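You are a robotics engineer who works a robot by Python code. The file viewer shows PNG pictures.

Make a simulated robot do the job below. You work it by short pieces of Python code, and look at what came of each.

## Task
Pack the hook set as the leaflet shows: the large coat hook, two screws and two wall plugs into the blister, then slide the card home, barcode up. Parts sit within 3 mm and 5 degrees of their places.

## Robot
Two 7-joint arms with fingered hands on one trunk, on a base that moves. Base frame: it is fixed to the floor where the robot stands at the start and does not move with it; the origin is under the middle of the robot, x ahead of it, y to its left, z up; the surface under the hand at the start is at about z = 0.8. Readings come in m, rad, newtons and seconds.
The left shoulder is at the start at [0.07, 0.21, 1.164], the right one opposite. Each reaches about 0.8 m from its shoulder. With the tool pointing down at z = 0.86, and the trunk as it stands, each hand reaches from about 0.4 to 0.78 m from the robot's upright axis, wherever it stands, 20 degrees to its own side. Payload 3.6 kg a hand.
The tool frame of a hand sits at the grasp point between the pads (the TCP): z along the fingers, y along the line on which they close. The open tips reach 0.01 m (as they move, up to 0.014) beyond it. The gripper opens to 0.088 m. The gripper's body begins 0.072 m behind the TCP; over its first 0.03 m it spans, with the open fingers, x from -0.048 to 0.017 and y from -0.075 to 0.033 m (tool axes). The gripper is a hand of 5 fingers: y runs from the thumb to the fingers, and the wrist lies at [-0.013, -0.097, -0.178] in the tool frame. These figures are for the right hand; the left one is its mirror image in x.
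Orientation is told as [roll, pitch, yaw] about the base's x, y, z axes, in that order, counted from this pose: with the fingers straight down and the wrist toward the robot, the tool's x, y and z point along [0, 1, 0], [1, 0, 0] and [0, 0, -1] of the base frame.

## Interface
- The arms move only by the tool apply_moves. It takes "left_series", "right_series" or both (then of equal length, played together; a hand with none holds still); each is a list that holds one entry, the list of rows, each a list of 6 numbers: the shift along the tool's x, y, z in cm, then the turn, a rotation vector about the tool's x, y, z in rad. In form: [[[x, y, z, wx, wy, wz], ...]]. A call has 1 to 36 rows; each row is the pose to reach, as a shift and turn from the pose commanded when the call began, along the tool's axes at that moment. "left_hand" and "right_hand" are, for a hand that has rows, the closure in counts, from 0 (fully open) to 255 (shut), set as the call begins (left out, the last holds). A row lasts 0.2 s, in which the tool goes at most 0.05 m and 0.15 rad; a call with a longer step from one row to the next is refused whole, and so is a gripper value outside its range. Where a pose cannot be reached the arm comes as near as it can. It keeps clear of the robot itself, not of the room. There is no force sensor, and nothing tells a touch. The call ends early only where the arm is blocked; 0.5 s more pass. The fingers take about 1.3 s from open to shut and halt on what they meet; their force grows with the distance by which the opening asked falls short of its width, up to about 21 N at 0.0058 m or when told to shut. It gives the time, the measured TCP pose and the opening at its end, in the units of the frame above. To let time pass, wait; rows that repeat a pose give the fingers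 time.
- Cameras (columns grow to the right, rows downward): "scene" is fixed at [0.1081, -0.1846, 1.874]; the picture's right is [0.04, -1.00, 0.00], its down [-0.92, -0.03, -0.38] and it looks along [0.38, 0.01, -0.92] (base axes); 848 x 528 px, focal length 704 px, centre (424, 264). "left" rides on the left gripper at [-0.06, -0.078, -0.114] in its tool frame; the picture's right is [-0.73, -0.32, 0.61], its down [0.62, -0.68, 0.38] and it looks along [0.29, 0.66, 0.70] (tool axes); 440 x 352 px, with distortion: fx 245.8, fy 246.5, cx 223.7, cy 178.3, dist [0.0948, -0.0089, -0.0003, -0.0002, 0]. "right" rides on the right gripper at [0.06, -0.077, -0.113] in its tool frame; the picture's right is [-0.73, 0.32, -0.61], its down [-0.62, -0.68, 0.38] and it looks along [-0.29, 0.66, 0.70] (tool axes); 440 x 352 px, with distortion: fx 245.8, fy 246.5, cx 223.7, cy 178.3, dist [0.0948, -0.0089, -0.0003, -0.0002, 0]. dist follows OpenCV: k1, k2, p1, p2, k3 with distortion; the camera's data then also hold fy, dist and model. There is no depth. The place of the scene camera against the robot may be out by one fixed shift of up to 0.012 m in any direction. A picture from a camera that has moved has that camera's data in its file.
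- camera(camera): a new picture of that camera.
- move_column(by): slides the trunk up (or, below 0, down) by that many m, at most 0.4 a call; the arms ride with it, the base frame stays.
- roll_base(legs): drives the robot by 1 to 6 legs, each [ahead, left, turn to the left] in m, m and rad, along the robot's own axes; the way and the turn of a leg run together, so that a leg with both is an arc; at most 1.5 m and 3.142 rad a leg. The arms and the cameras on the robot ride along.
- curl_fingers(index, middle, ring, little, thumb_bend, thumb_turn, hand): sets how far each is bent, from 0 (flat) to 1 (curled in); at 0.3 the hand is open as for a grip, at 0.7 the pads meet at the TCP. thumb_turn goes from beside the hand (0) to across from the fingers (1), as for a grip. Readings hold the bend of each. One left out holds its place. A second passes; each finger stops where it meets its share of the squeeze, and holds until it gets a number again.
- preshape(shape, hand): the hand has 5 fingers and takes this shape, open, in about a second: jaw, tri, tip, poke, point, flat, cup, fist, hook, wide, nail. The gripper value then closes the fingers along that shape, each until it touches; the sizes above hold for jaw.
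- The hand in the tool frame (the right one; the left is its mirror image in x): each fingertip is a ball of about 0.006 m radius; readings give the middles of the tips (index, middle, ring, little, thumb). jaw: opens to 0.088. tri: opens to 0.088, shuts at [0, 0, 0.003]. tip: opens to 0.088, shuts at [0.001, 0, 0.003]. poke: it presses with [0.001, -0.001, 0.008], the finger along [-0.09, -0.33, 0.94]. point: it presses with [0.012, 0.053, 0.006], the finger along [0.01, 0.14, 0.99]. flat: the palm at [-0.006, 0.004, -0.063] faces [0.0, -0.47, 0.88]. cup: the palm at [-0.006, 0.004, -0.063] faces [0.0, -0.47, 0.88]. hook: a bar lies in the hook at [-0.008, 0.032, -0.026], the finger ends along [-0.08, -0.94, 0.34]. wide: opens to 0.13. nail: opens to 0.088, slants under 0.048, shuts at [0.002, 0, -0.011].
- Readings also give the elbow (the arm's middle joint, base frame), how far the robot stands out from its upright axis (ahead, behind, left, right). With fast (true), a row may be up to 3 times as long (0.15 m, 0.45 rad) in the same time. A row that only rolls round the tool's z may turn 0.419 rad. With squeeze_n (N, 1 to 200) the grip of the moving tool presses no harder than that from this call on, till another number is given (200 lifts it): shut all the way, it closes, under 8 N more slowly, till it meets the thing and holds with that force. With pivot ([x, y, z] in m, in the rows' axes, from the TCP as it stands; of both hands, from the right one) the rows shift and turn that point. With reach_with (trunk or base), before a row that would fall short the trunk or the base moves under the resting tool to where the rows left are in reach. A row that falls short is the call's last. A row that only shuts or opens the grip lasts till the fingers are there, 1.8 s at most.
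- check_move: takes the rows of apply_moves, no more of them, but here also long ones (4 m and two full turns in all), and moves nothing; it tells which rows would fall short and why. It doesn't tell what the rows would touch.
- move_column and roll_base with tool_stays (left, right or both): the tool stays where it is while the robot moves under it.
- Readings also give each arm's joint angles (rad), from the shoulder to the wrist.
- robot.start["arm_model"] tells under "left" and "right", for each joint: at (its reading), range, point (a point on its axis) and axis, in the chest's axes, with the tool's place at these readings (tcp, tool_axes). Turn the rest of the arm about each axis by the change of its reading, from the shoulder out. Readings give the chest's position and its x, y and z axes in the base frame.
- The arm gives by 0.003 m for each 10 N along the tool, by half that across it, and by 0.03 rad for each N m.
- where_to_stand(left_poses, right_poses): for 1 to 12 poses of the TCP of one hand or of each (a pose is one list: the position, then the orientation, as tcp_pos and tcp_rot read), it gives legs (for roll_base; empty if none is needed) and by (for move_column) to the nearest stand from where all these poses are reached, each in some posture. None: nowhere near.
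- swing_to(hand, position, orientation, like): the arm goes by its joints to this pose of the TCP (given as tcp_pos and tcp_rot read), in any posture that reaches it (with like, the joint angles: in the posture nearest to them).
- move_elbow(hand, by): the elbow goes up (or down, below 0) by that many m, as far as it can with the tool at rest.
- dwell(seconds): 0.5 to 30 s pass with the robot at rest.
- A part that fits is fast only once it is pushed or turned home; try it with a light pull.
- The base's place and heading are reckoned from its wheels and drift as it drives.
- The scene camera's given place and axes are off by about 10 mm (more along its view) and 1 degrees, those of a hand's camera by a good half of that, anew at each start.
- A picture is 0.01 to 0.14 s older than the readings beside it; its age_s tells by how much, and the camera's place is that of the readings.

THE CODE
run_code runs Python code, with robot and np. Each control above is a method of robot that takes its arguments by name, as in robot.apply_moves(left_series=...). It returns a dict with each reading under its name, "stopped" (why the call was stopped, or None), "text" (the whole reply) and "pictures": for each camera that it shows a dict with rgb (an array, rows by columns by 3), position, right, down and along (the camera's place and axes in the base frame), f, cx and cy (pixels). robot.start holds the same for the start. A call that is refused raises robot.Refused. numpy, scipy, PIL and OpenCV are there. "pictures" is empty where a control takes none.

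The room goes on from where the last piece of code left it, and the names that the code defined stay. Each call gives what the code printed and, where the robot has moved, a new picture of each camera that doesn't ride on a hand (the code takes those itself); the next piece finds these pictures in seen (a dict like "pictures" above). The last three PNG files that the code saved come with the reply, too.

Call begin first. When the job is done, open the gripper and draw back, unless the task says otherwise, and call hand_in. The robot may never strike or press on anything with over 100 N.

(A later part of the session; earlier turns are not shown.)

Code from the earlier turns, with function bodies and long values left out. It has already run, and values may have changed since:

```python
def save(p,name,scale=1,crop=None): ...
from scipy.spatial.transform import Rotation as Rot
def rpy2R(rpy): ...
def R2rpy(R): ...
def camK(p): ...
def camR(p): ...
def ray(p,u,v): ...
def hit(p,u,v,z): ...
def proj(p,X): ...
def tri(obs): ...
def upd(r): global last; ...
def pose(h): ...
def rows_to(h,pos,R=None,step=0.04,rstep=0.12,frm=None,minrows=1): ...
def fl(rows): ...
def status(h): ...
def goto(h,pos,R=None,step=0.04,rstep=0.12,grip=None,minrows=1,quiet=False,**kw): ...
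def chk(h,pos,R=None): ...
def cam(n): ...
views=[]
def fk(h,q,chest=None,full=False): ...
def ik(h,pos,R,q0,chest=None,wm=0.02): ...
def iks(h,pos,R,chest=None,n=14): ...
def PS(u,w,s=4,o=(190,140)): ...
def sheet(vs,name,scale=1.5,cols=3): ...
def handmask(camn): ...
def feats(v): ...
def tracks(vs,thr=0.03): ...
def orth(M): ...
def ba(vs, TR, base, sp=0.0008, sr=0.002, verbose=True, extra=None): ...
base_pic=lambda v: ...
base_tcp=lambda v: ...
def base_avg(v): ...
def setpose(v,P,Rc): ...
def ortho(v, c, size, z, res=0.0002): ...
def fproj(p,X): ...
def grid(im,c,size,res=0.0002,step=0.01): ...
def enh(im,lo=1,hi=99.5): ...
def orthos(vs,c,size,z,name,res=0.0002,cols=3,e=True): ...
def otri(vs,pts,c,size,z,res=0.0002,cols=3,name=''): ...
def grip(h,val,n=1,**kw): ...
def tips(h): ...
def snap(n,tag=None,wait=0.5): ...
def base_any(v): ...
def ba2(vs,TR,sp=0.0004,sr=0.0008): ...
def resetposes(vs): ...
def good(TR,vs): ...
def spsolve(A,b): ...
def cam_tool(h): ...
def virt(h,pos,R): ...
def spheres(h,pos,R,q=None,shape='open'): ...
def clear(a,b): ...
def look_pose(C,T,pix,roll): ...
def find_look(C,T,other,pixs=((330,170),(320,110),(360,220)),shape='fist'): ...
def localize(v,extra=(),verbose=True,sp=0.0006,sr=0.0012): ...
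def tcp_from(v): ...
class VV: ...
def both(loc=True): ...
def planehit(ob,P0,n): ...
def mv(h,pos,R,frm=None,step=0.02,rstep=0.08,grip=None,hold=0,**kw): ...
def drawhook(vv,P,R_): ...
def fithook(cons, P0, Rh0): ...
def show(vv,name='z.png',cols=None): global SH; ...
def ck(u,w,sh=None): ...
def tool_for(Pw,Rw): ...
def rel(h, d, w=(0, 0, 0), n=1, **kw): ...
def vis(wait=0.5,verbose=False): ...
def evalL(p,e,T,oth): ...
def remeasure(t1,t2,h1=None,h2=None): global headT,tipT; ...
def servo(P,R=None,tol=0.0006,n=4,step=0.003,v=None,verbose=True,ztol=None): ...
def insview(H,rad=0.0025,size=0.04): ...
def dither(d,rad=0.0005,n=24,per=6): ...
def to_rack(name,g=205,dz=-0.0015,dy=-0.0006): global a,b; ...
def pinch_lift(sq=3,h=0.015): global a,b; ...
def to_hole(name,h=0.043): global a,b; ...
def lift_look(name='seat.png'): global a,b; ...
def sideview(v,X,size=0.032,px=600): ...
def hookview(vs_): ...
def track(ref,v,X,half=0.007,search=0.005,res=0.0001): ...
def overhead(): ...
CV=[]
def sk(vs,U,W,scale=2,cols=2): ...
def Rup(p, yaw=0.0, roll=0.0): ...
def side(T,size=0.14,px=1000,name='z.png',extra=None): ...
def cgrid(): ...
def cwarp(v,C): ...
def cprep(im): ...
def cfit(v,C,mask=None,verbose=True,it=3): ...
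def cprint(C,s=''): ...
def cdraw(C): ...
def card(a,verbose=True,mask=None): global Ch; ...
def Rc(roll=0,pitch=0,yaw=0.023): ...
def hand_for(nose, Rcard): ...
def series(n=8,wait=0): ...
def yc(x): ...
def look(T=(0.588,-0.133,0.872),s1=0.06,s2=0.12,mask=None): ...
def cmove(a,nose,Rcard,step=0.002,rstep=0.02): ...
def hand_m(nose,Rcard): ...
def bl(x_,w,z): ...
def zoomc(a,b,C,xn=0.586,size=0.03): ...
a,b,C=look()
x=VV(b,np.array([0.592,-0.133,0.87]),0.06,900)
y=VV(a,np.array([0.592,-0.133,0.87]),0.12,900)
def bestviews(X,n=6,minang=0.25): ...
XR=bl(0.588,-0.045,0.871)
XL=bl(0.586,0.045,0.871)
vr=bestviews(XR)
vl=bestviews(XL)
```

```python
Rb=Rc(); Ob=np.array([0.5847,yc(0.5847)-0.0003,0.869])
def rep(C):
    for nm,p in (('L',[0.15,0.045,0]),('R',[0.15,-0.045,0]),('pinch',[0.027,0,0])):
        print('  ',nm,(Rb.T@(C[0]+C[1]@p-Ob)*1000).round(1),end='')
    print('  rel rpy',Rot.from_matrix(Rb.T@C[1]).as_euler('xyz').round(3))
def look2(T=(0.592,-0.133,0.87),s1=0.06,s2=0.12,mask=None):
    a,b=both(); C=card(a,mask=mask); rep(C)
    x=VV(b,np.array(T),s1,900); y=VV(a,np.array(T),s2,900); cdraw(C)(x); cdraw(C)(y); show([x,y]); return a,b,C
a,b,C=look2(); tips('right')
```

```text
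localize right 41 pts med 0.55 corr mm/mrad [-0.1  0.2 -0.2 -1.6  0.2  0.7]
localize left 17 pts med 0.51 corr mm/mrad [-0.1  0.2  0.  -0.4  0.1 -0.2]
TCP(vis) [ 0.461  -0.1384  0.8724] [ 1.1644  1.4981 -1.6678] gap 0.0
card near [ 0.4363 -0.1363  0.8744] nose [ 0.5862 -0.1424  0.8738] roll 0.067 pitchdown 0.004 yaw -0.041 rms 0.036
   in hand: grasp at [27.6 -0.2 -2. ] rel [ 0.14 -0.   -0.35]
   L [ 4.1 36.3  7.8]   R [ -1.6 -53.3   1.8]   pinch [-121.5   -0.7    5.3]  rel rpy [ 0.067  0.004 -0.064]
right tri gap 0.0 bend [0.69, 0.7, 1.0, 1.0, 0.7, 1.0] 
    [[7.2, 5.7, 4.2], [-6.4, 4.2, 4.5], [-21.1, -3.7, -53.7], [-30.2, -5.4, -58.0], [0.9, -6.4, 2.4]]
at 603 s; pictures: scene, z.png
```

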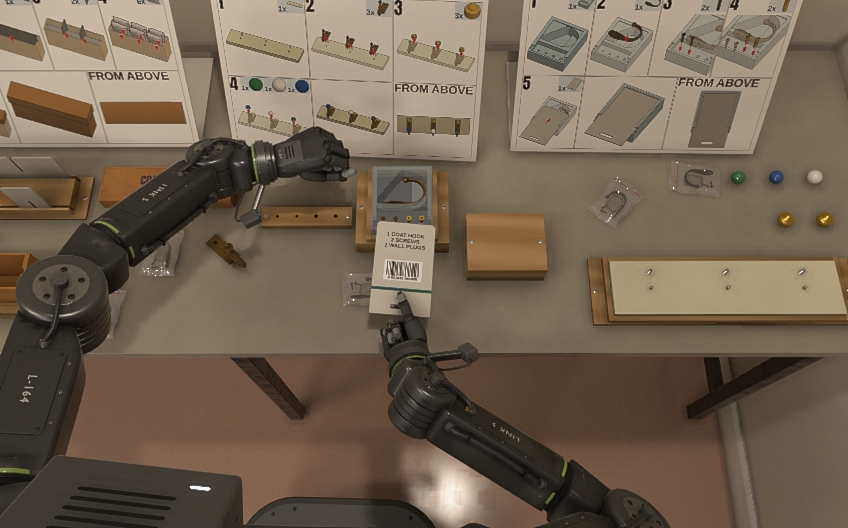

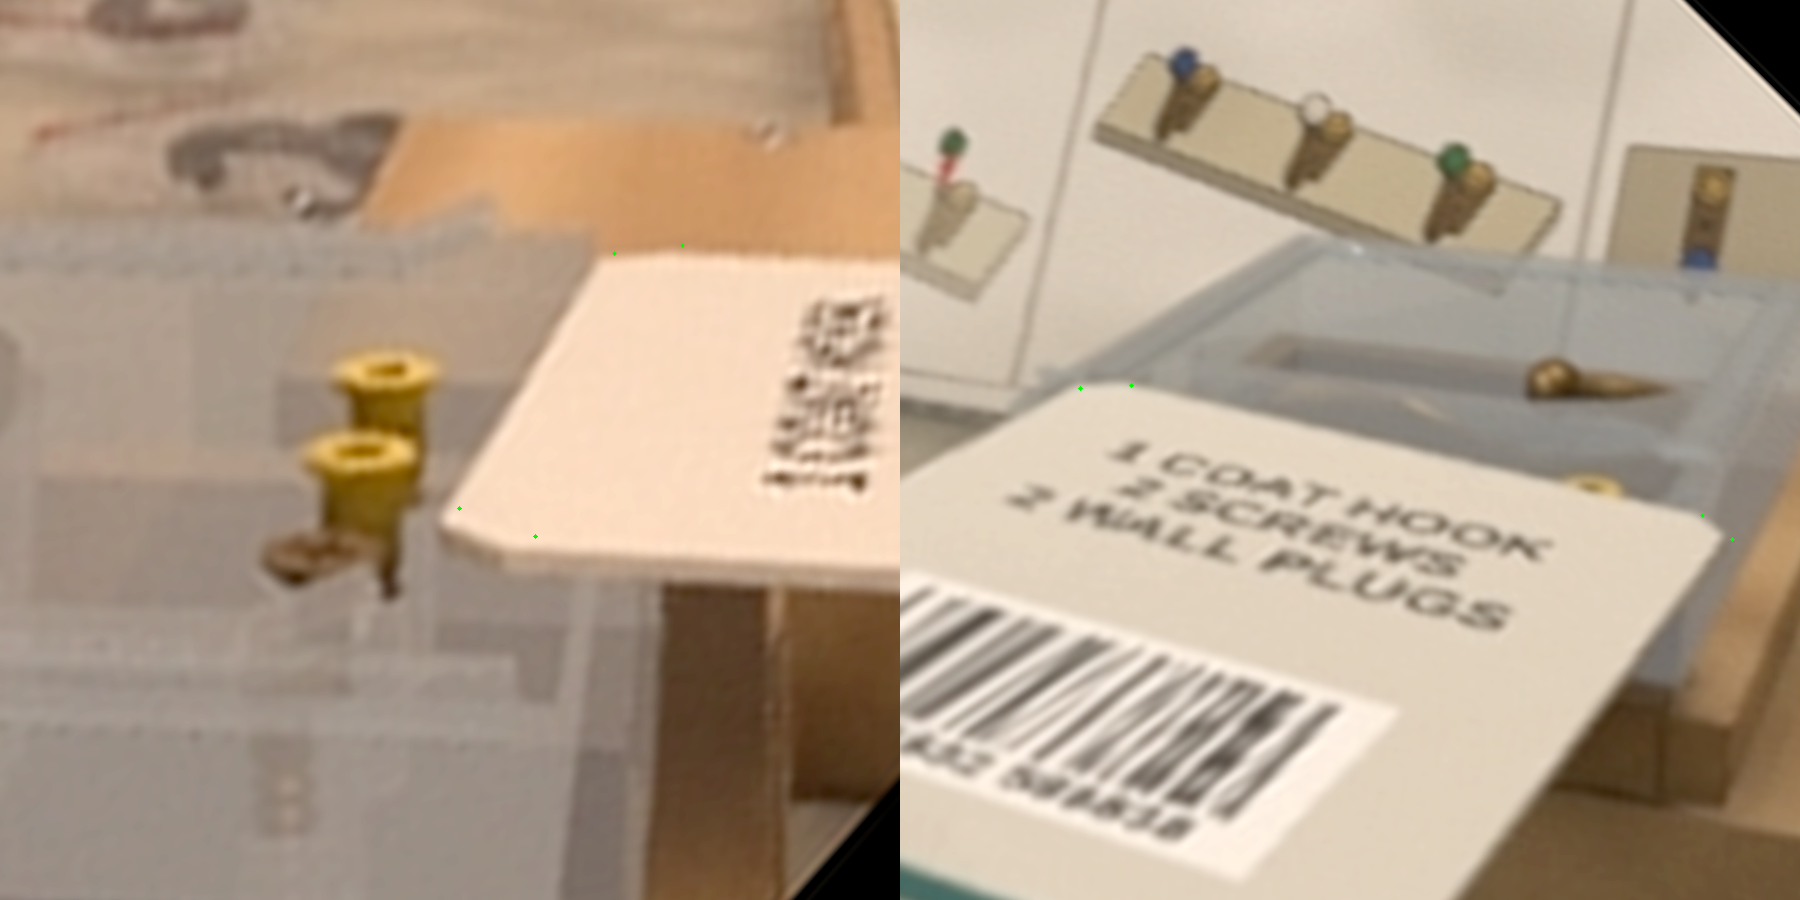

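```python
grip('right',255,squeeze_n=3.5); upd(robot.dwell(seconds=1.0))
a=vis(); C=card(a,verbose=False); rep(C)
e=Rot.from_matrix(Rb.T@C[1]).as_euler('xyz')
w=Rb@np.array([-e[0]-0.005,0.03,0]); rel('right',[0,0,-0.001],w,n=5)
for i in range(5):
    a=vis(wait=0.7); C=card(a,verbose=False); rep(C)
a,b,C=look2(); tips('right')
```

```text
L [ 5.1 37.1  4.2]   R [ -0.6 -52.7   1.5]   pinch [-120.5   -0.     4.6]  rel rpy [ 0.031  0.014 -0.063]
   L [ 3.6 37.8  1.9]   R [ -1.7 -52.    2. ]   pinch [-121.9    0.1    3.1]  rel rpy [-0.001  0.009 -0.059]
   L [ 3.5 37.9  1.9]   R [ -1.7 -52.    1.9]   pinch [-121.9    0.1    3. ]  rel rpy [ 0.     0.009 -0.058]
   L [ 3.6 38.   2. ]   R [ -1.6 -51.9   2. ]   pinch [-121.8    0.1    3. ]  rel rpy [-0.     0.009 -0.057]
   L [ 3.6 38.   1.9]   R [ -1.6 -51.9   1.9]   pinch [-121.8    0.1    3. ]  rel rpy [ 0.001  0.009 -0.058]
   L [ 3.5 37.9  2. ]   R [ -1.7 -51.9   2. ]   pinch [-121.9    0.1    3. ]  rel rpy [ 0.     0.009 -0.057]
localize right 34 pts med 0.58 corr mm/mrad [ 0.1 -0.7 -0.2 -1.4  0.3 -0.9]
localize left 19 pts med 0.43 corr mm/mrad [-0.2  0.4 -0.  -0.5  0.3 -0.3]
TCP(vis) [ 0.4601 -0.1379  0.8705] [ 0.9476  1.4587 -1.8844] gap 0.0
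card near [ 0.4358 -0.1358  0.8723] nose [ 0.5857 -0.1409  0.8709] roll 0.000 pitchdown 0.009 yaw -0.034 rms 0.035
   in hand: grasp at [27.1 -0.3 -1.7] rel [ 0.108 -0.022 -0.345]
   L [ 3.5 37.9  1.9]   R [ -1.7 -51.9   1.9]   pinch [-121.9    0.     3. ]  rel rpy [ 0.     0.009 -0.057]
right tri gap 0.0 bend [0.69, 0.7, 0.99, 1.0, 0.7, 1.0] 
    [[7.4, 5.0, 4.0], [-7.2, 4.4, 4.3], [-20.7, -5.3, -51.7], [-31.0, -4.4, -56.8], [0.0, -5.7, 2.8]]
at 611 s; pictures: scene, z.png
```

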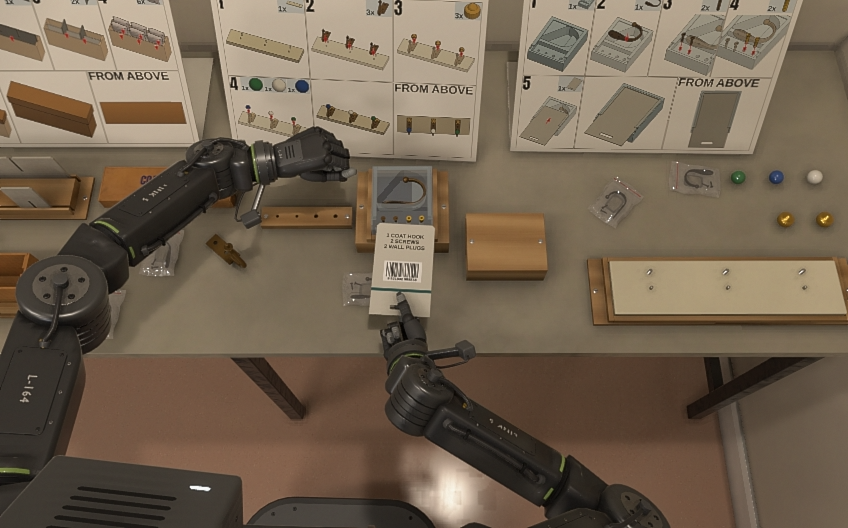

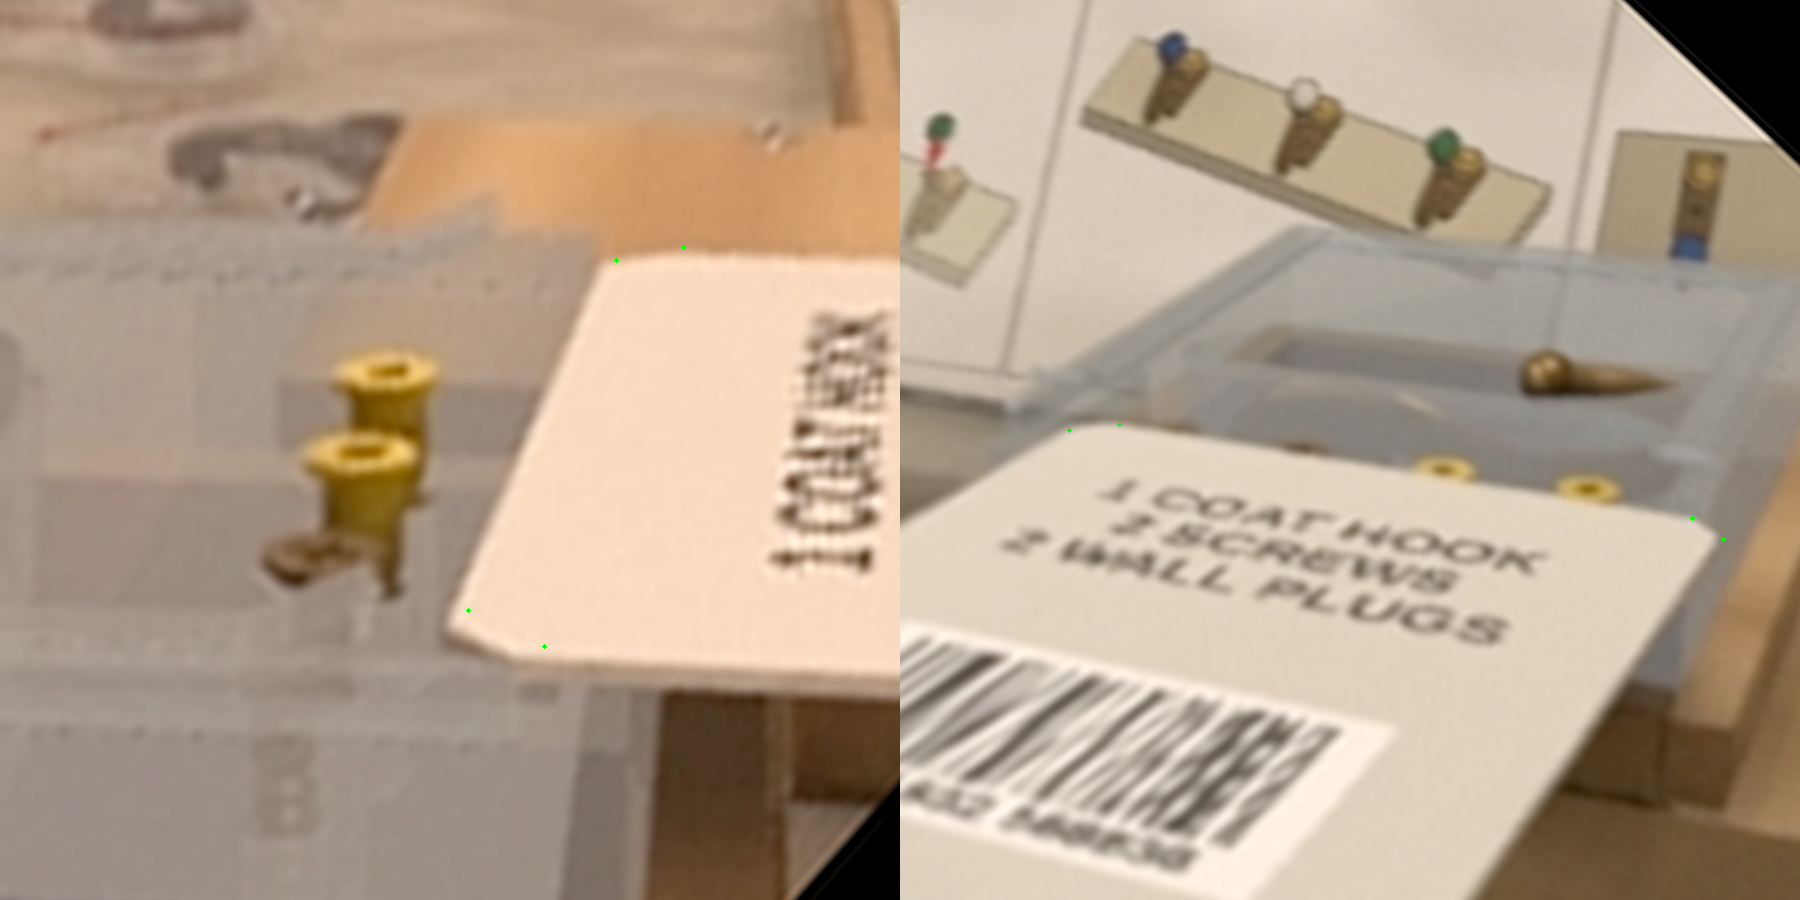

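```python
rel('right',Rb@np.array([0.0,0.006,0]),n=8)
a,b,C=look2(); tips('right')
```

```text
localize right 29 pts med 0.54 corr mm/mrad [-0.  -0.1 -0.3 -0.7  0.5 -0. ]
localize left 20 pts med 0.46 corr mm/mrad [-0.2  0.3  0.  -0.4  0.2 -0.3]
TCP(vis) [ 0.46   -0.1321  0.8711] [ 0.9455  1.4593 -1.8869] gap 0.0
card near [ 0.4357 -0.1288  0.8731] nose [ 0.5852 -0.141   0.8714] roll -0.012 pitchdown 0.011 yaw -0.081 rms 0.041
   in hand: grasp at [27.3 -0.2 -1.9] rel [ 0.097 -0.015 -0.391]
   L [ 5.  37.7  1.8]   R [ -4.3 -51.8   2.9]   pinch [-122.     5.8    3.8]  rel rpy [-0.012  0.011 -0.104]
right tri gap 0.0 bend [0.7, 0.7, 0.99, 1.0, 0.7, 1.0] 
    [[8.3, 5.2, 3.2], [-7.2, 4.4, 4.3], [-20.7, -5.3, -51.7], [-31.0, -4.4, -56.8], [1.1, -6.2, 2.5]]
at 613 s; pictures: scene, z.png
```

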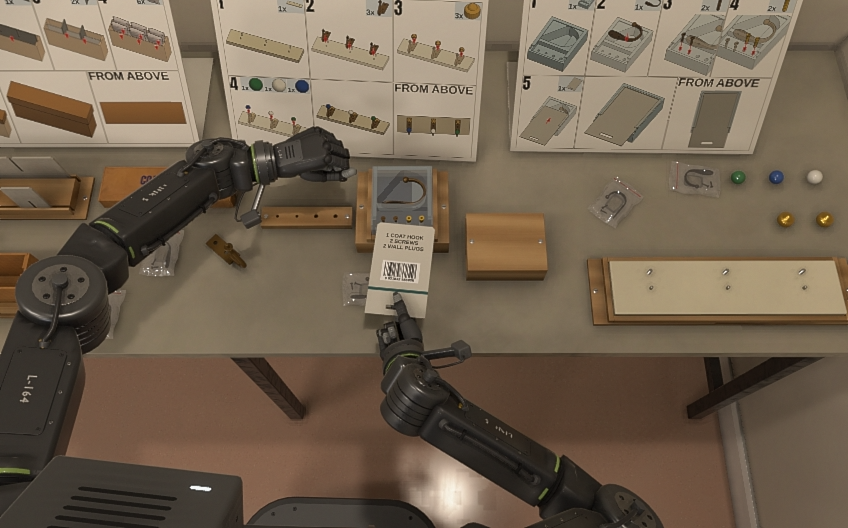

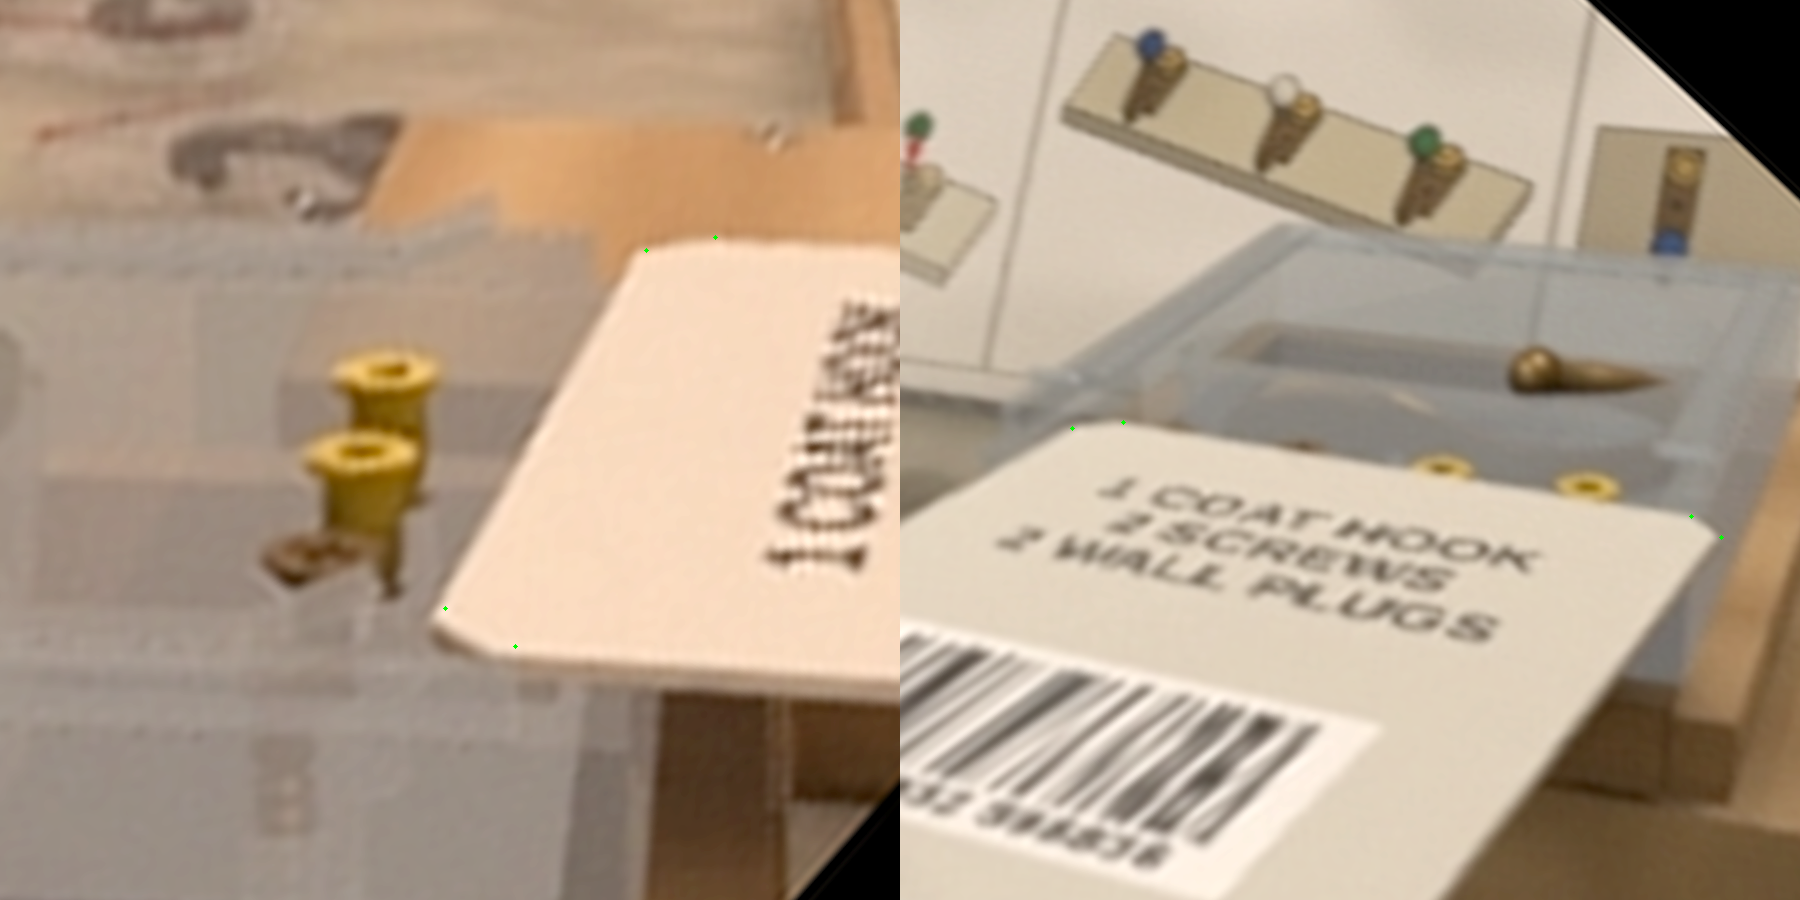

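```python
rel('right',[0,0,-0.0015],Rb@np.array([0.008,-0.02,0.06]),n=8)
a,b,C=look2(); tips('right')
```

```text
localize right 34 pts med 0.60 corr mm/mrad [-0.3 -0.  -0.4 -1.2  0.4  0.7]
localize left 21 pts med 0.42 corr mm/mrad [-0.3  0.3 -0.1 -0.5  0.3 -0.3]
TCP(vis) [ 0.461  -0.1333  0.8692] [ 1.0651  1.47   -1.7101] gap 0.0
card near [ 0.437  -0.1311  0.8707] nose [ 0.587  -0.1341  0.8708] roll 0.000 pitchdown -0.001 yaw -0.020 rms 0.036
   in hand: grasp at [26.8 -0.6 -1.7] rel [ 0.1   -0.013 -0.387]
   L [ 4.2 44.7  1.8]   R [  0.3 -45.2   1.8]   pinch [-120.6    5.1    1.7]  rel rpy [ 0.    -0.001 -0.043]
right tri gap 0.0 bend [0.68, 0.7, 0.99, 1.0, 0.7, 1.0] 
    [[6.5, 5.3, 4.5], [-7.2, 4.4, 4.3], [-20.7, -5.3, -51.7], [-31.0, -4.4, -56.8], [1.1, -6.2, 2.5]]
at 615 s; pictures: scene, z.png
```

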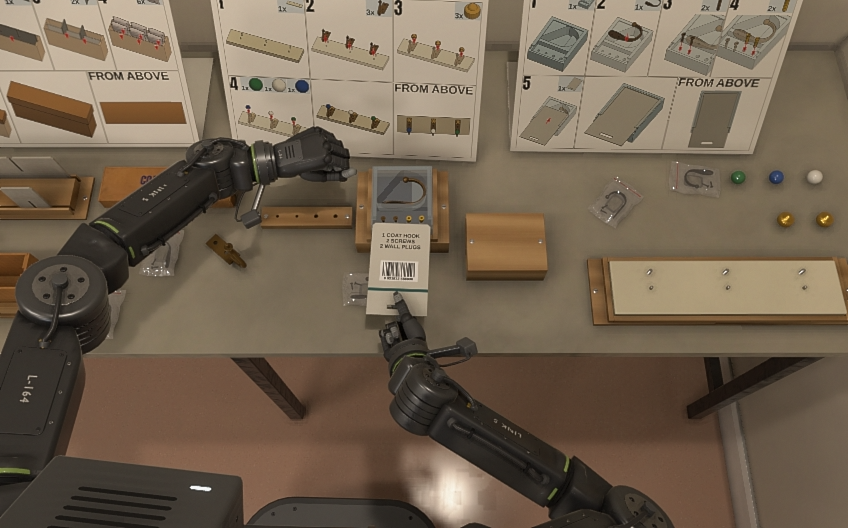

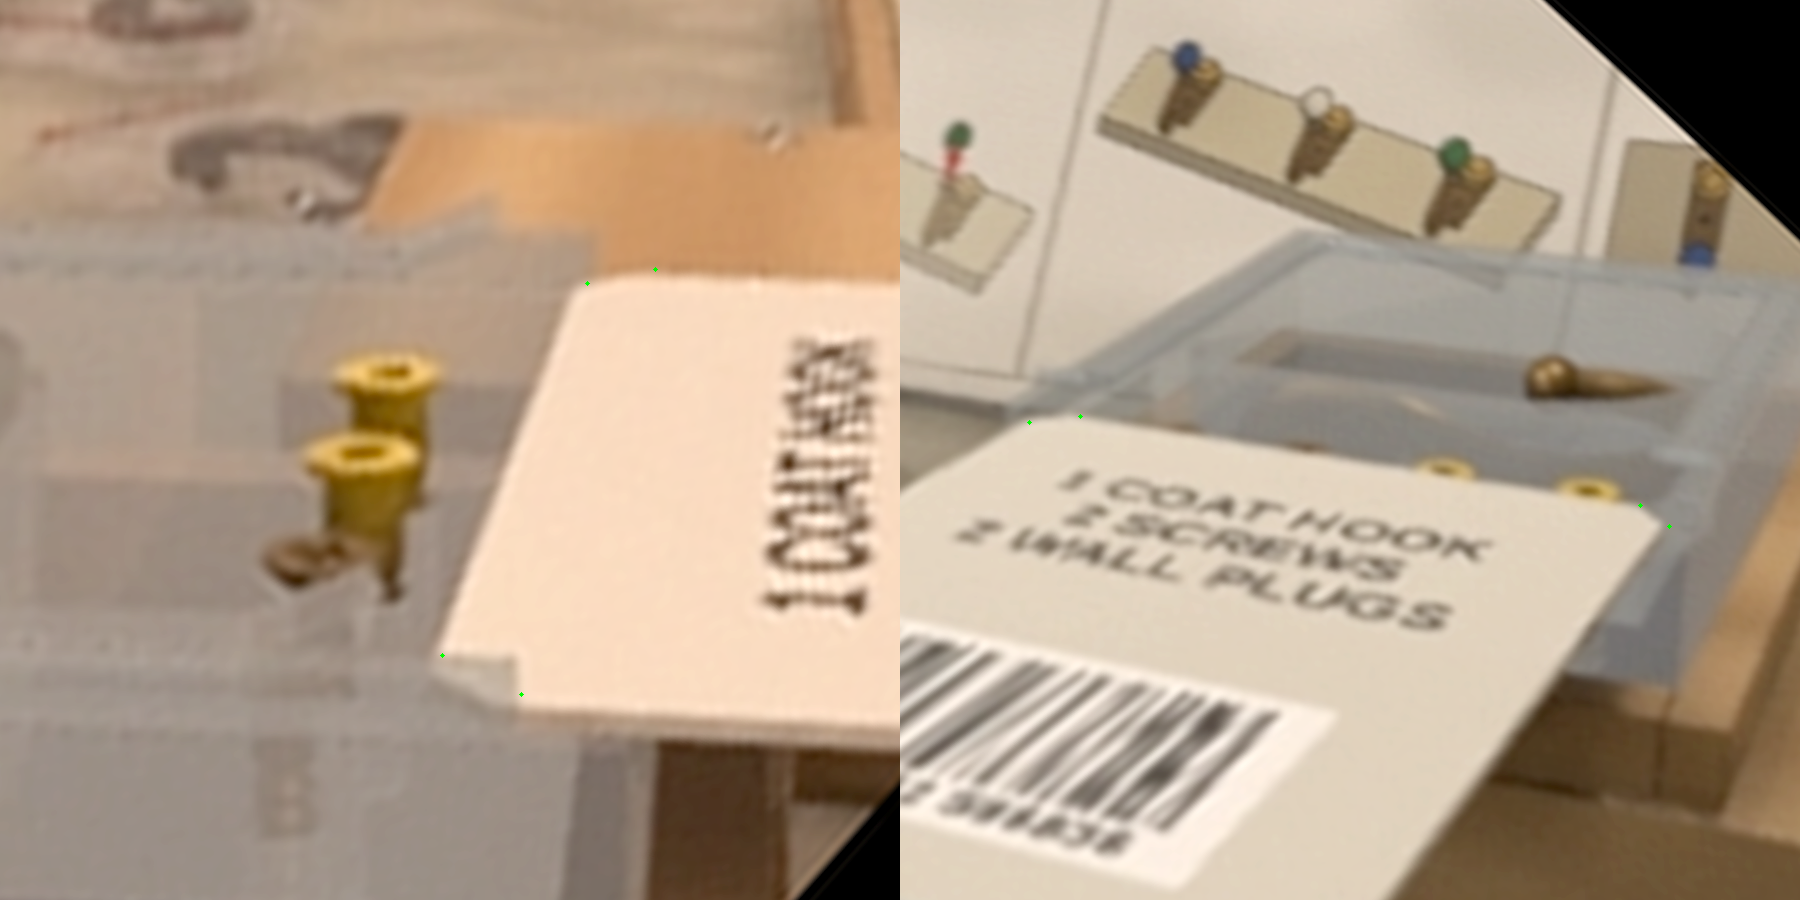

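```python
rel('right',Rb@np.array([0.003,-0.0045,0]),Rb@np.array([0,0,0.05]),n=10)
a,b,C=look2(); tips('right')
```

```text
localize right 35 pts med 0.61 corr mm/mrad [-0.3  0.1 -0.5 -1.2  0.9  0.6]
localize left 19 pts med 0.46 corr mm/mrad [-0.2  0.3  0.  -0.3  0.2 -0.4]
TCP(vis) [ 0.4635 -0.1376  0.8691] [ 1.0524  1.4734 -1.6725] gap 0.0
card near [ 0.4384 -0.1366  0.8711] nose [ 0.5883 -0.1339  0.8712] roll 0.001 pitchdown -0.000 yaw 0.018 rms 0.037
   in hand: grasp at [27.9 -0.3 -2.2] rel [ 0.098 -0.012 -0.399]
   L [ 3.8 44.9  2.2]   R [  3.4 -45.1   2.1]   pinch [-119.4    0.5    2.1]  rel rpy [ 0.001 -0.    -0.005]
right tri gap 0.0 bend [0.7, 0.7, 0.99, 1.0, 0.7, 1.0] 
    [[6.7, 4.8, 2.9], [-7.2, 4.4, 4.3], [-20.7, -5.3, -51.7], [-31.0, -4.4, -56.8], [-0.1, -5.8, 2.5]]
at 618 s; pictures: scene, z.png
```

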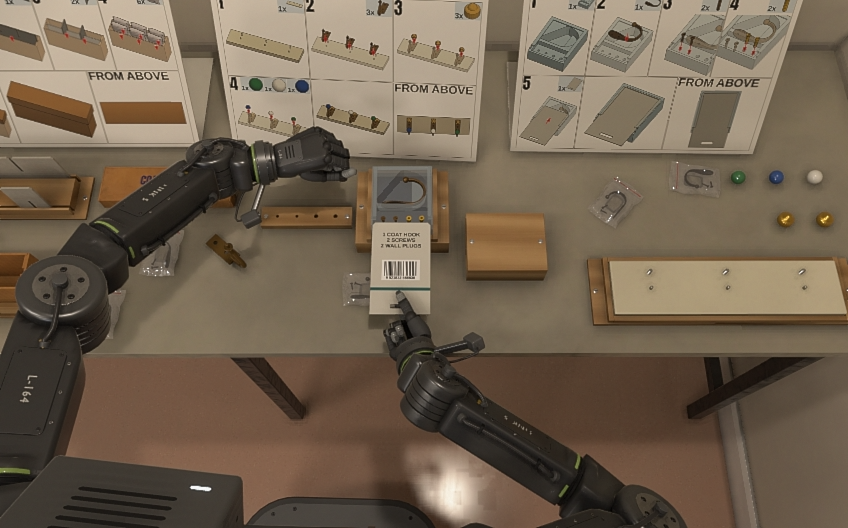

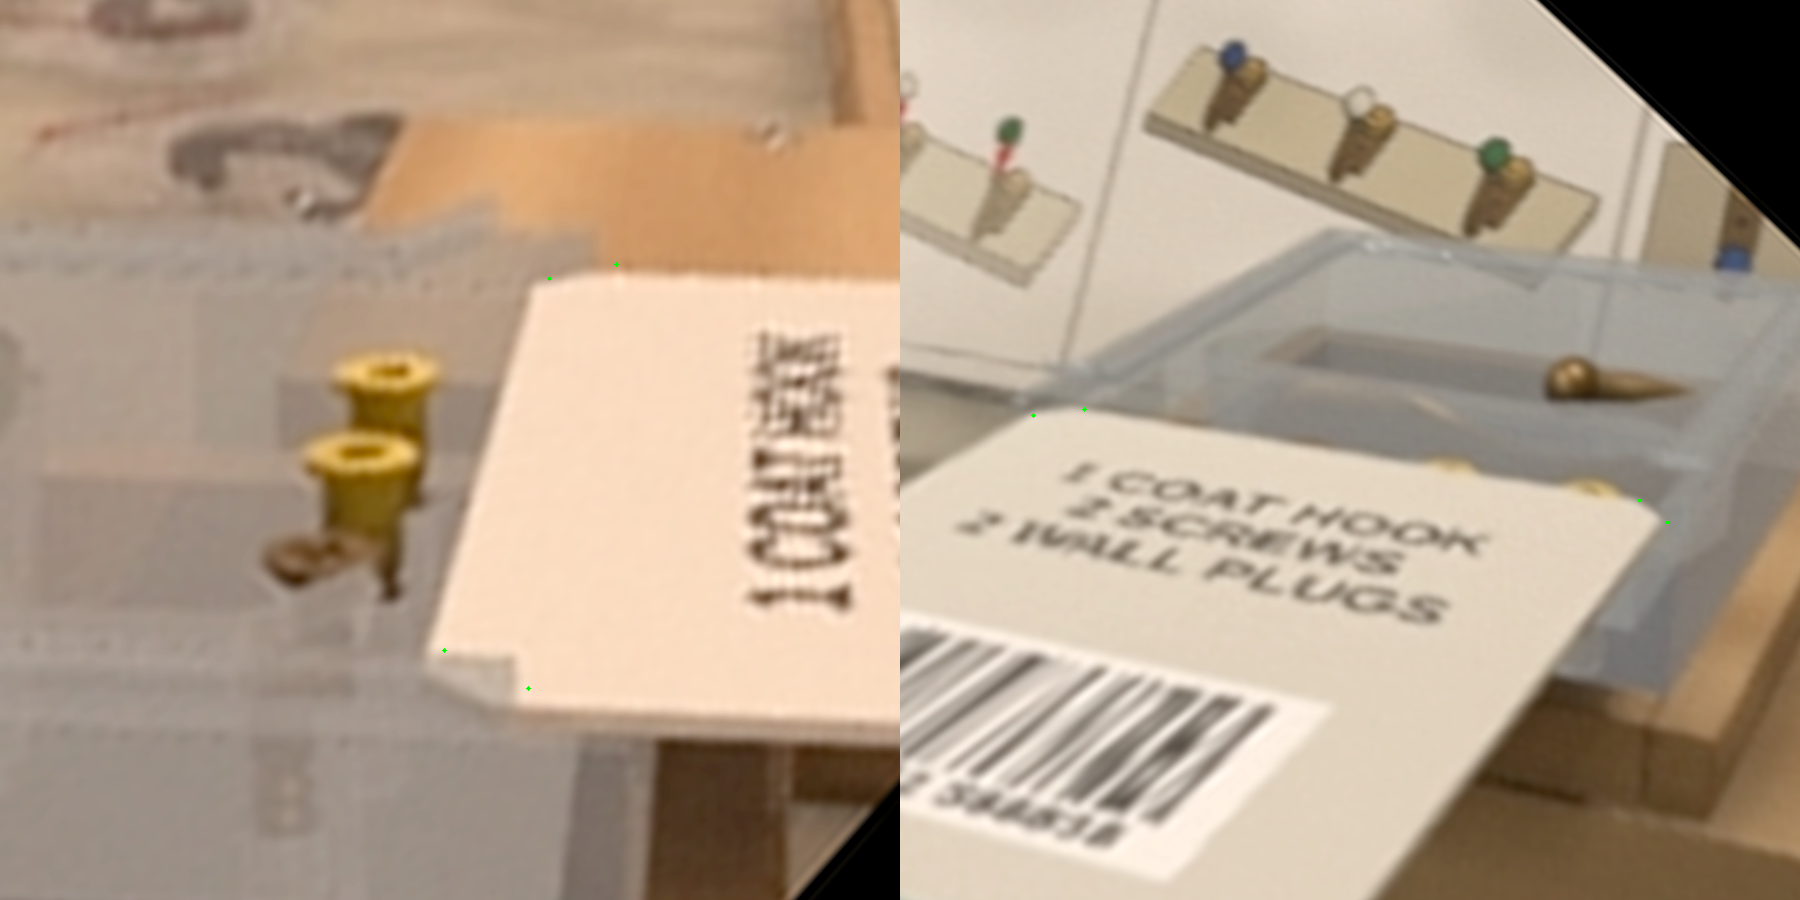

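```python
Ls=[i for i,v in enumerate(views) if v.get('cam')=='left' and np.linalg.norm(np.array(v['position'])-b['position'])<0.01]; print(Ls[-30:])
old=[i for i in Ls if i<views.index(CV[0])] if False else None
ic=[i for i,v in enumerate(views) if v is CV[0]][0]; io=[i for i in Ls if i<ic][-1]; print(ic,io)
vv=[]
for v in (views[io],b):
    x=sideview(v,np.array([0.598,-0.113,0.853]),0.045,900)
    for X in [(0.598,-0.1033),(0.5985,-0.1233)]:
        for z in (0.8664,0.8567,0.848,0.84): x.dot(np.r_[X,z])
    vv.append(x)
show(vv)
```

```text
[171, 191, 194, 196, 198, 200, 202, 218, 224, 226, 228, 230, 238, 240, 245, 250, 262, 268, 275, 339, 342, 344, 349, 351, 353, 355, 363, 365, 367, 369]
270 268
at 618 s; pictures: z.png
```

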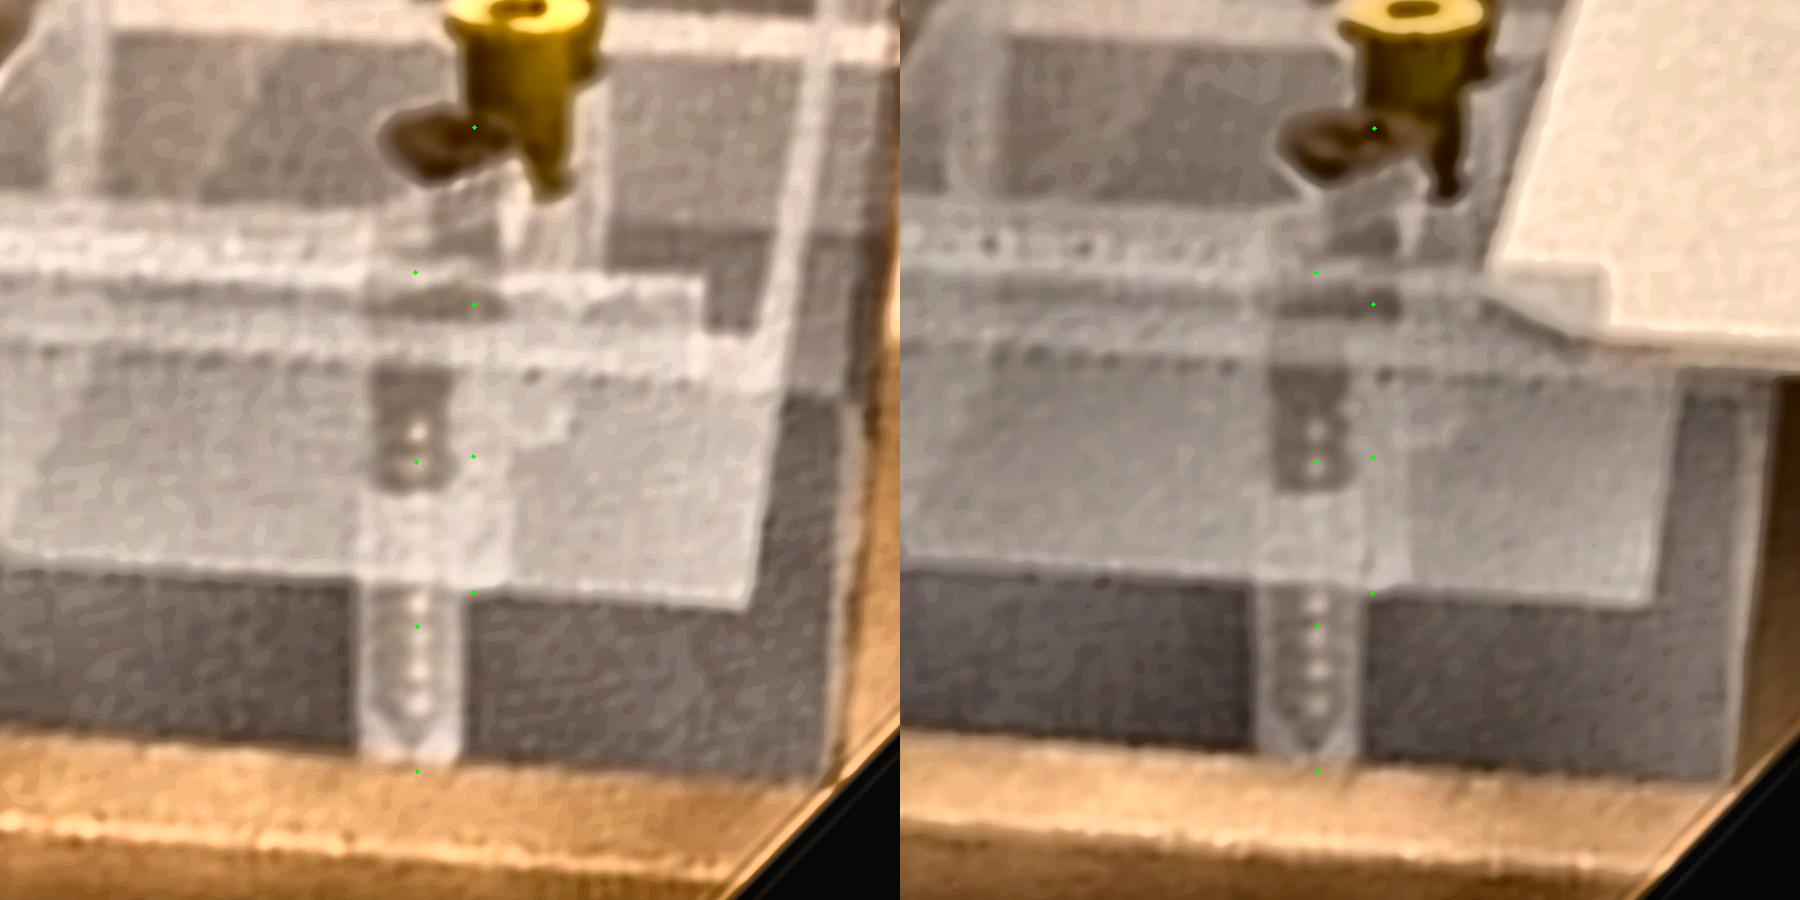

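```python
rel('right',Rb@np.array([0.005,0,-0.0003]),n=8)
a,b,C=look2(T=(0.595,-0.133,0.87)); tips('right')
```

```text
localize right 39 pts med 0.62 corr mm/mrad [-0.2  0.3 -0.7 -1.5  1.2  0.7]
localize left 20 pts med 0.41 corr mm/mrad [-0.3  0.3 -0.1 -0.5  0.2 -0.3]
TCP(vis) [ 0.4668 -0.1373  0.8701] [ 1.0596  1.4733 -1.6654] gap 0.0
card near [ 0.442  -0.1358  0.872 ] nose [ 0.592  -0.1341  0.871 ] roll -0.001 pitchdown 0.007 yaw 0.011 rms 0.038
   in hand: grasp at [27.6 -0.6 -1.9] rel [ 0.096 -0.004 -0.405]
   L [ 7.8 44.7  2. ]   R [  6.8 -45.3   2. ]   pinch [-115.7    1.1    2.8]  rel rpy [-0.001  0.007 -0.012]
right tri gap 0.0 bend [0.7, 0.7, 0.99, 1.0, 0.7, 1.0] 
    [[6.7, 4.8, 2.9], [-7.2, 4.4, 4.3], [-20.7, -5.3, -51.7], [-31.0, -4.4, -56.8], [-0.1, -5.8, 2.5]]
at 620 s; pictures: scene, z.png
```

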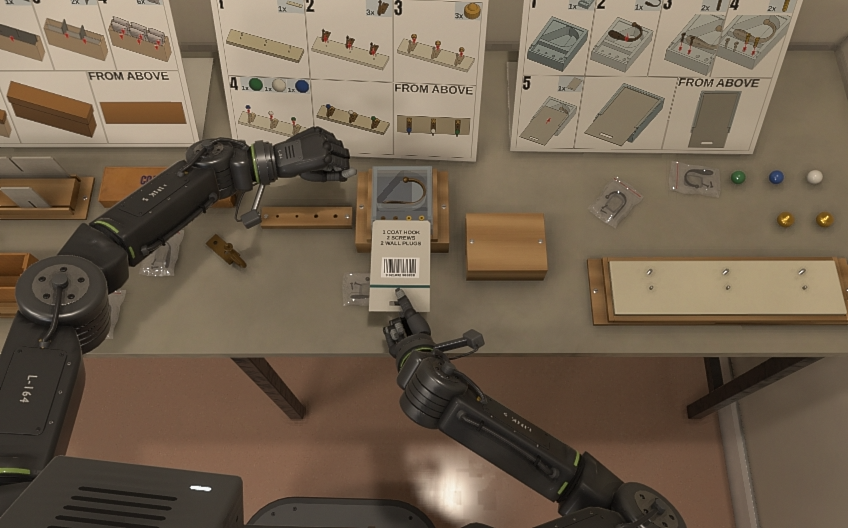

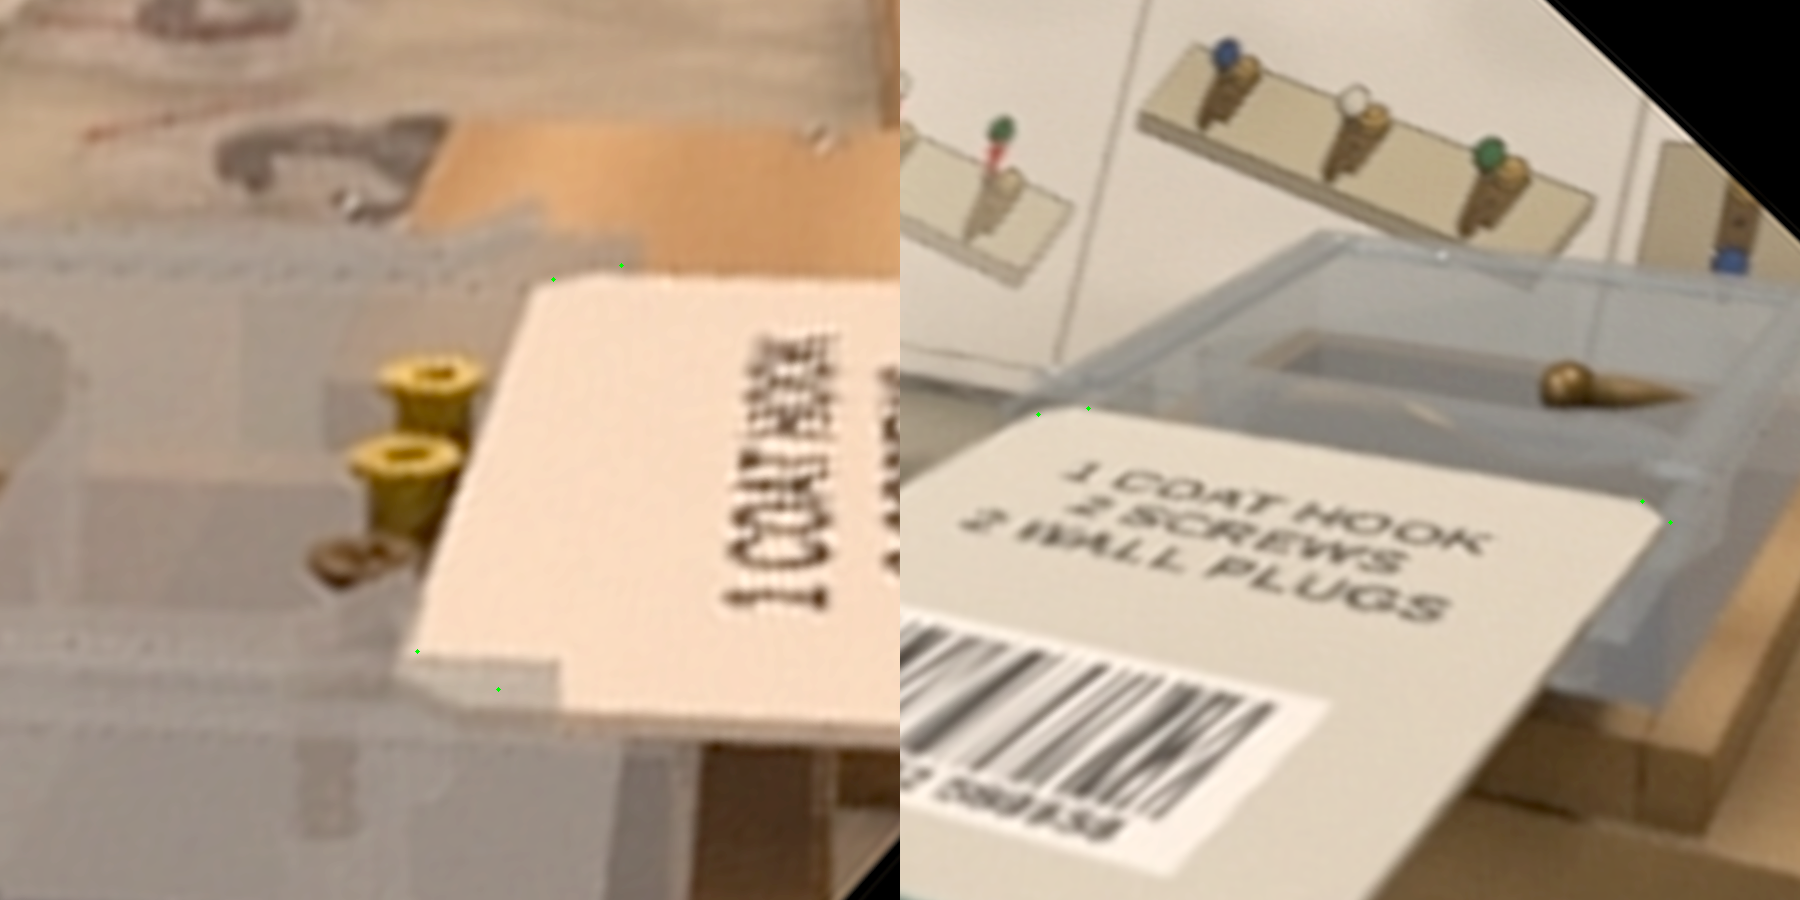

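```python
rel('right',Rb@np.array([0.002,-0.0009,-0.0008]),Rb@np.array([0,0,-0.02]),n=4)
rel('right',Rb@np.array([0.008,0,0]),n=10)
a,b,C=look2(T=(0.60,-0.133,0.87)); tips('right')
```

```text
localize right 35 pts med 0.59 corr mm/mrad [ 0.   0.  -0.3 -1.   0.3  0.1]
localize left 19 pts med 0.35 corr mm/mrad [-0.1  0.1 -0.1 -0.2  0.  -0.6]
TCP(vis) [ 0.4781 -0.1374  0.8691] [ 1.1337  1.4748 -1.6056] gap 0.0
card near [ 0.4533 -0.1364  0.8704] nose [ 0.6033 -0.135   0.8714] roll 0.006 pitchdown -0.006 yaw 0.009 rms 0.037
   in hand: grasp at [27.5 -0.1 -1.6] rel [ 0.102 -0.011 -0.394]
   L [19.2 43.5  2.6]   R [ 18.  -46.5   2.1]   pinch [-104.4    0.2    1.6]  rel rpy [ 0.006 -0.006 -0.014]
right tri gap 0.0 bend [0.7, 0.7, 0.99, 1.0, 0.7, 1.0] 
    [[6.9, 6.0, 2.6], [-7.2, 4.4, 4.3], [-20.7, -5.3, -51.7], [-31.0, -4.4, -56.8], [1.2, -6.0, 2.9]]
at 624 s; pictures: scene, z.png
```

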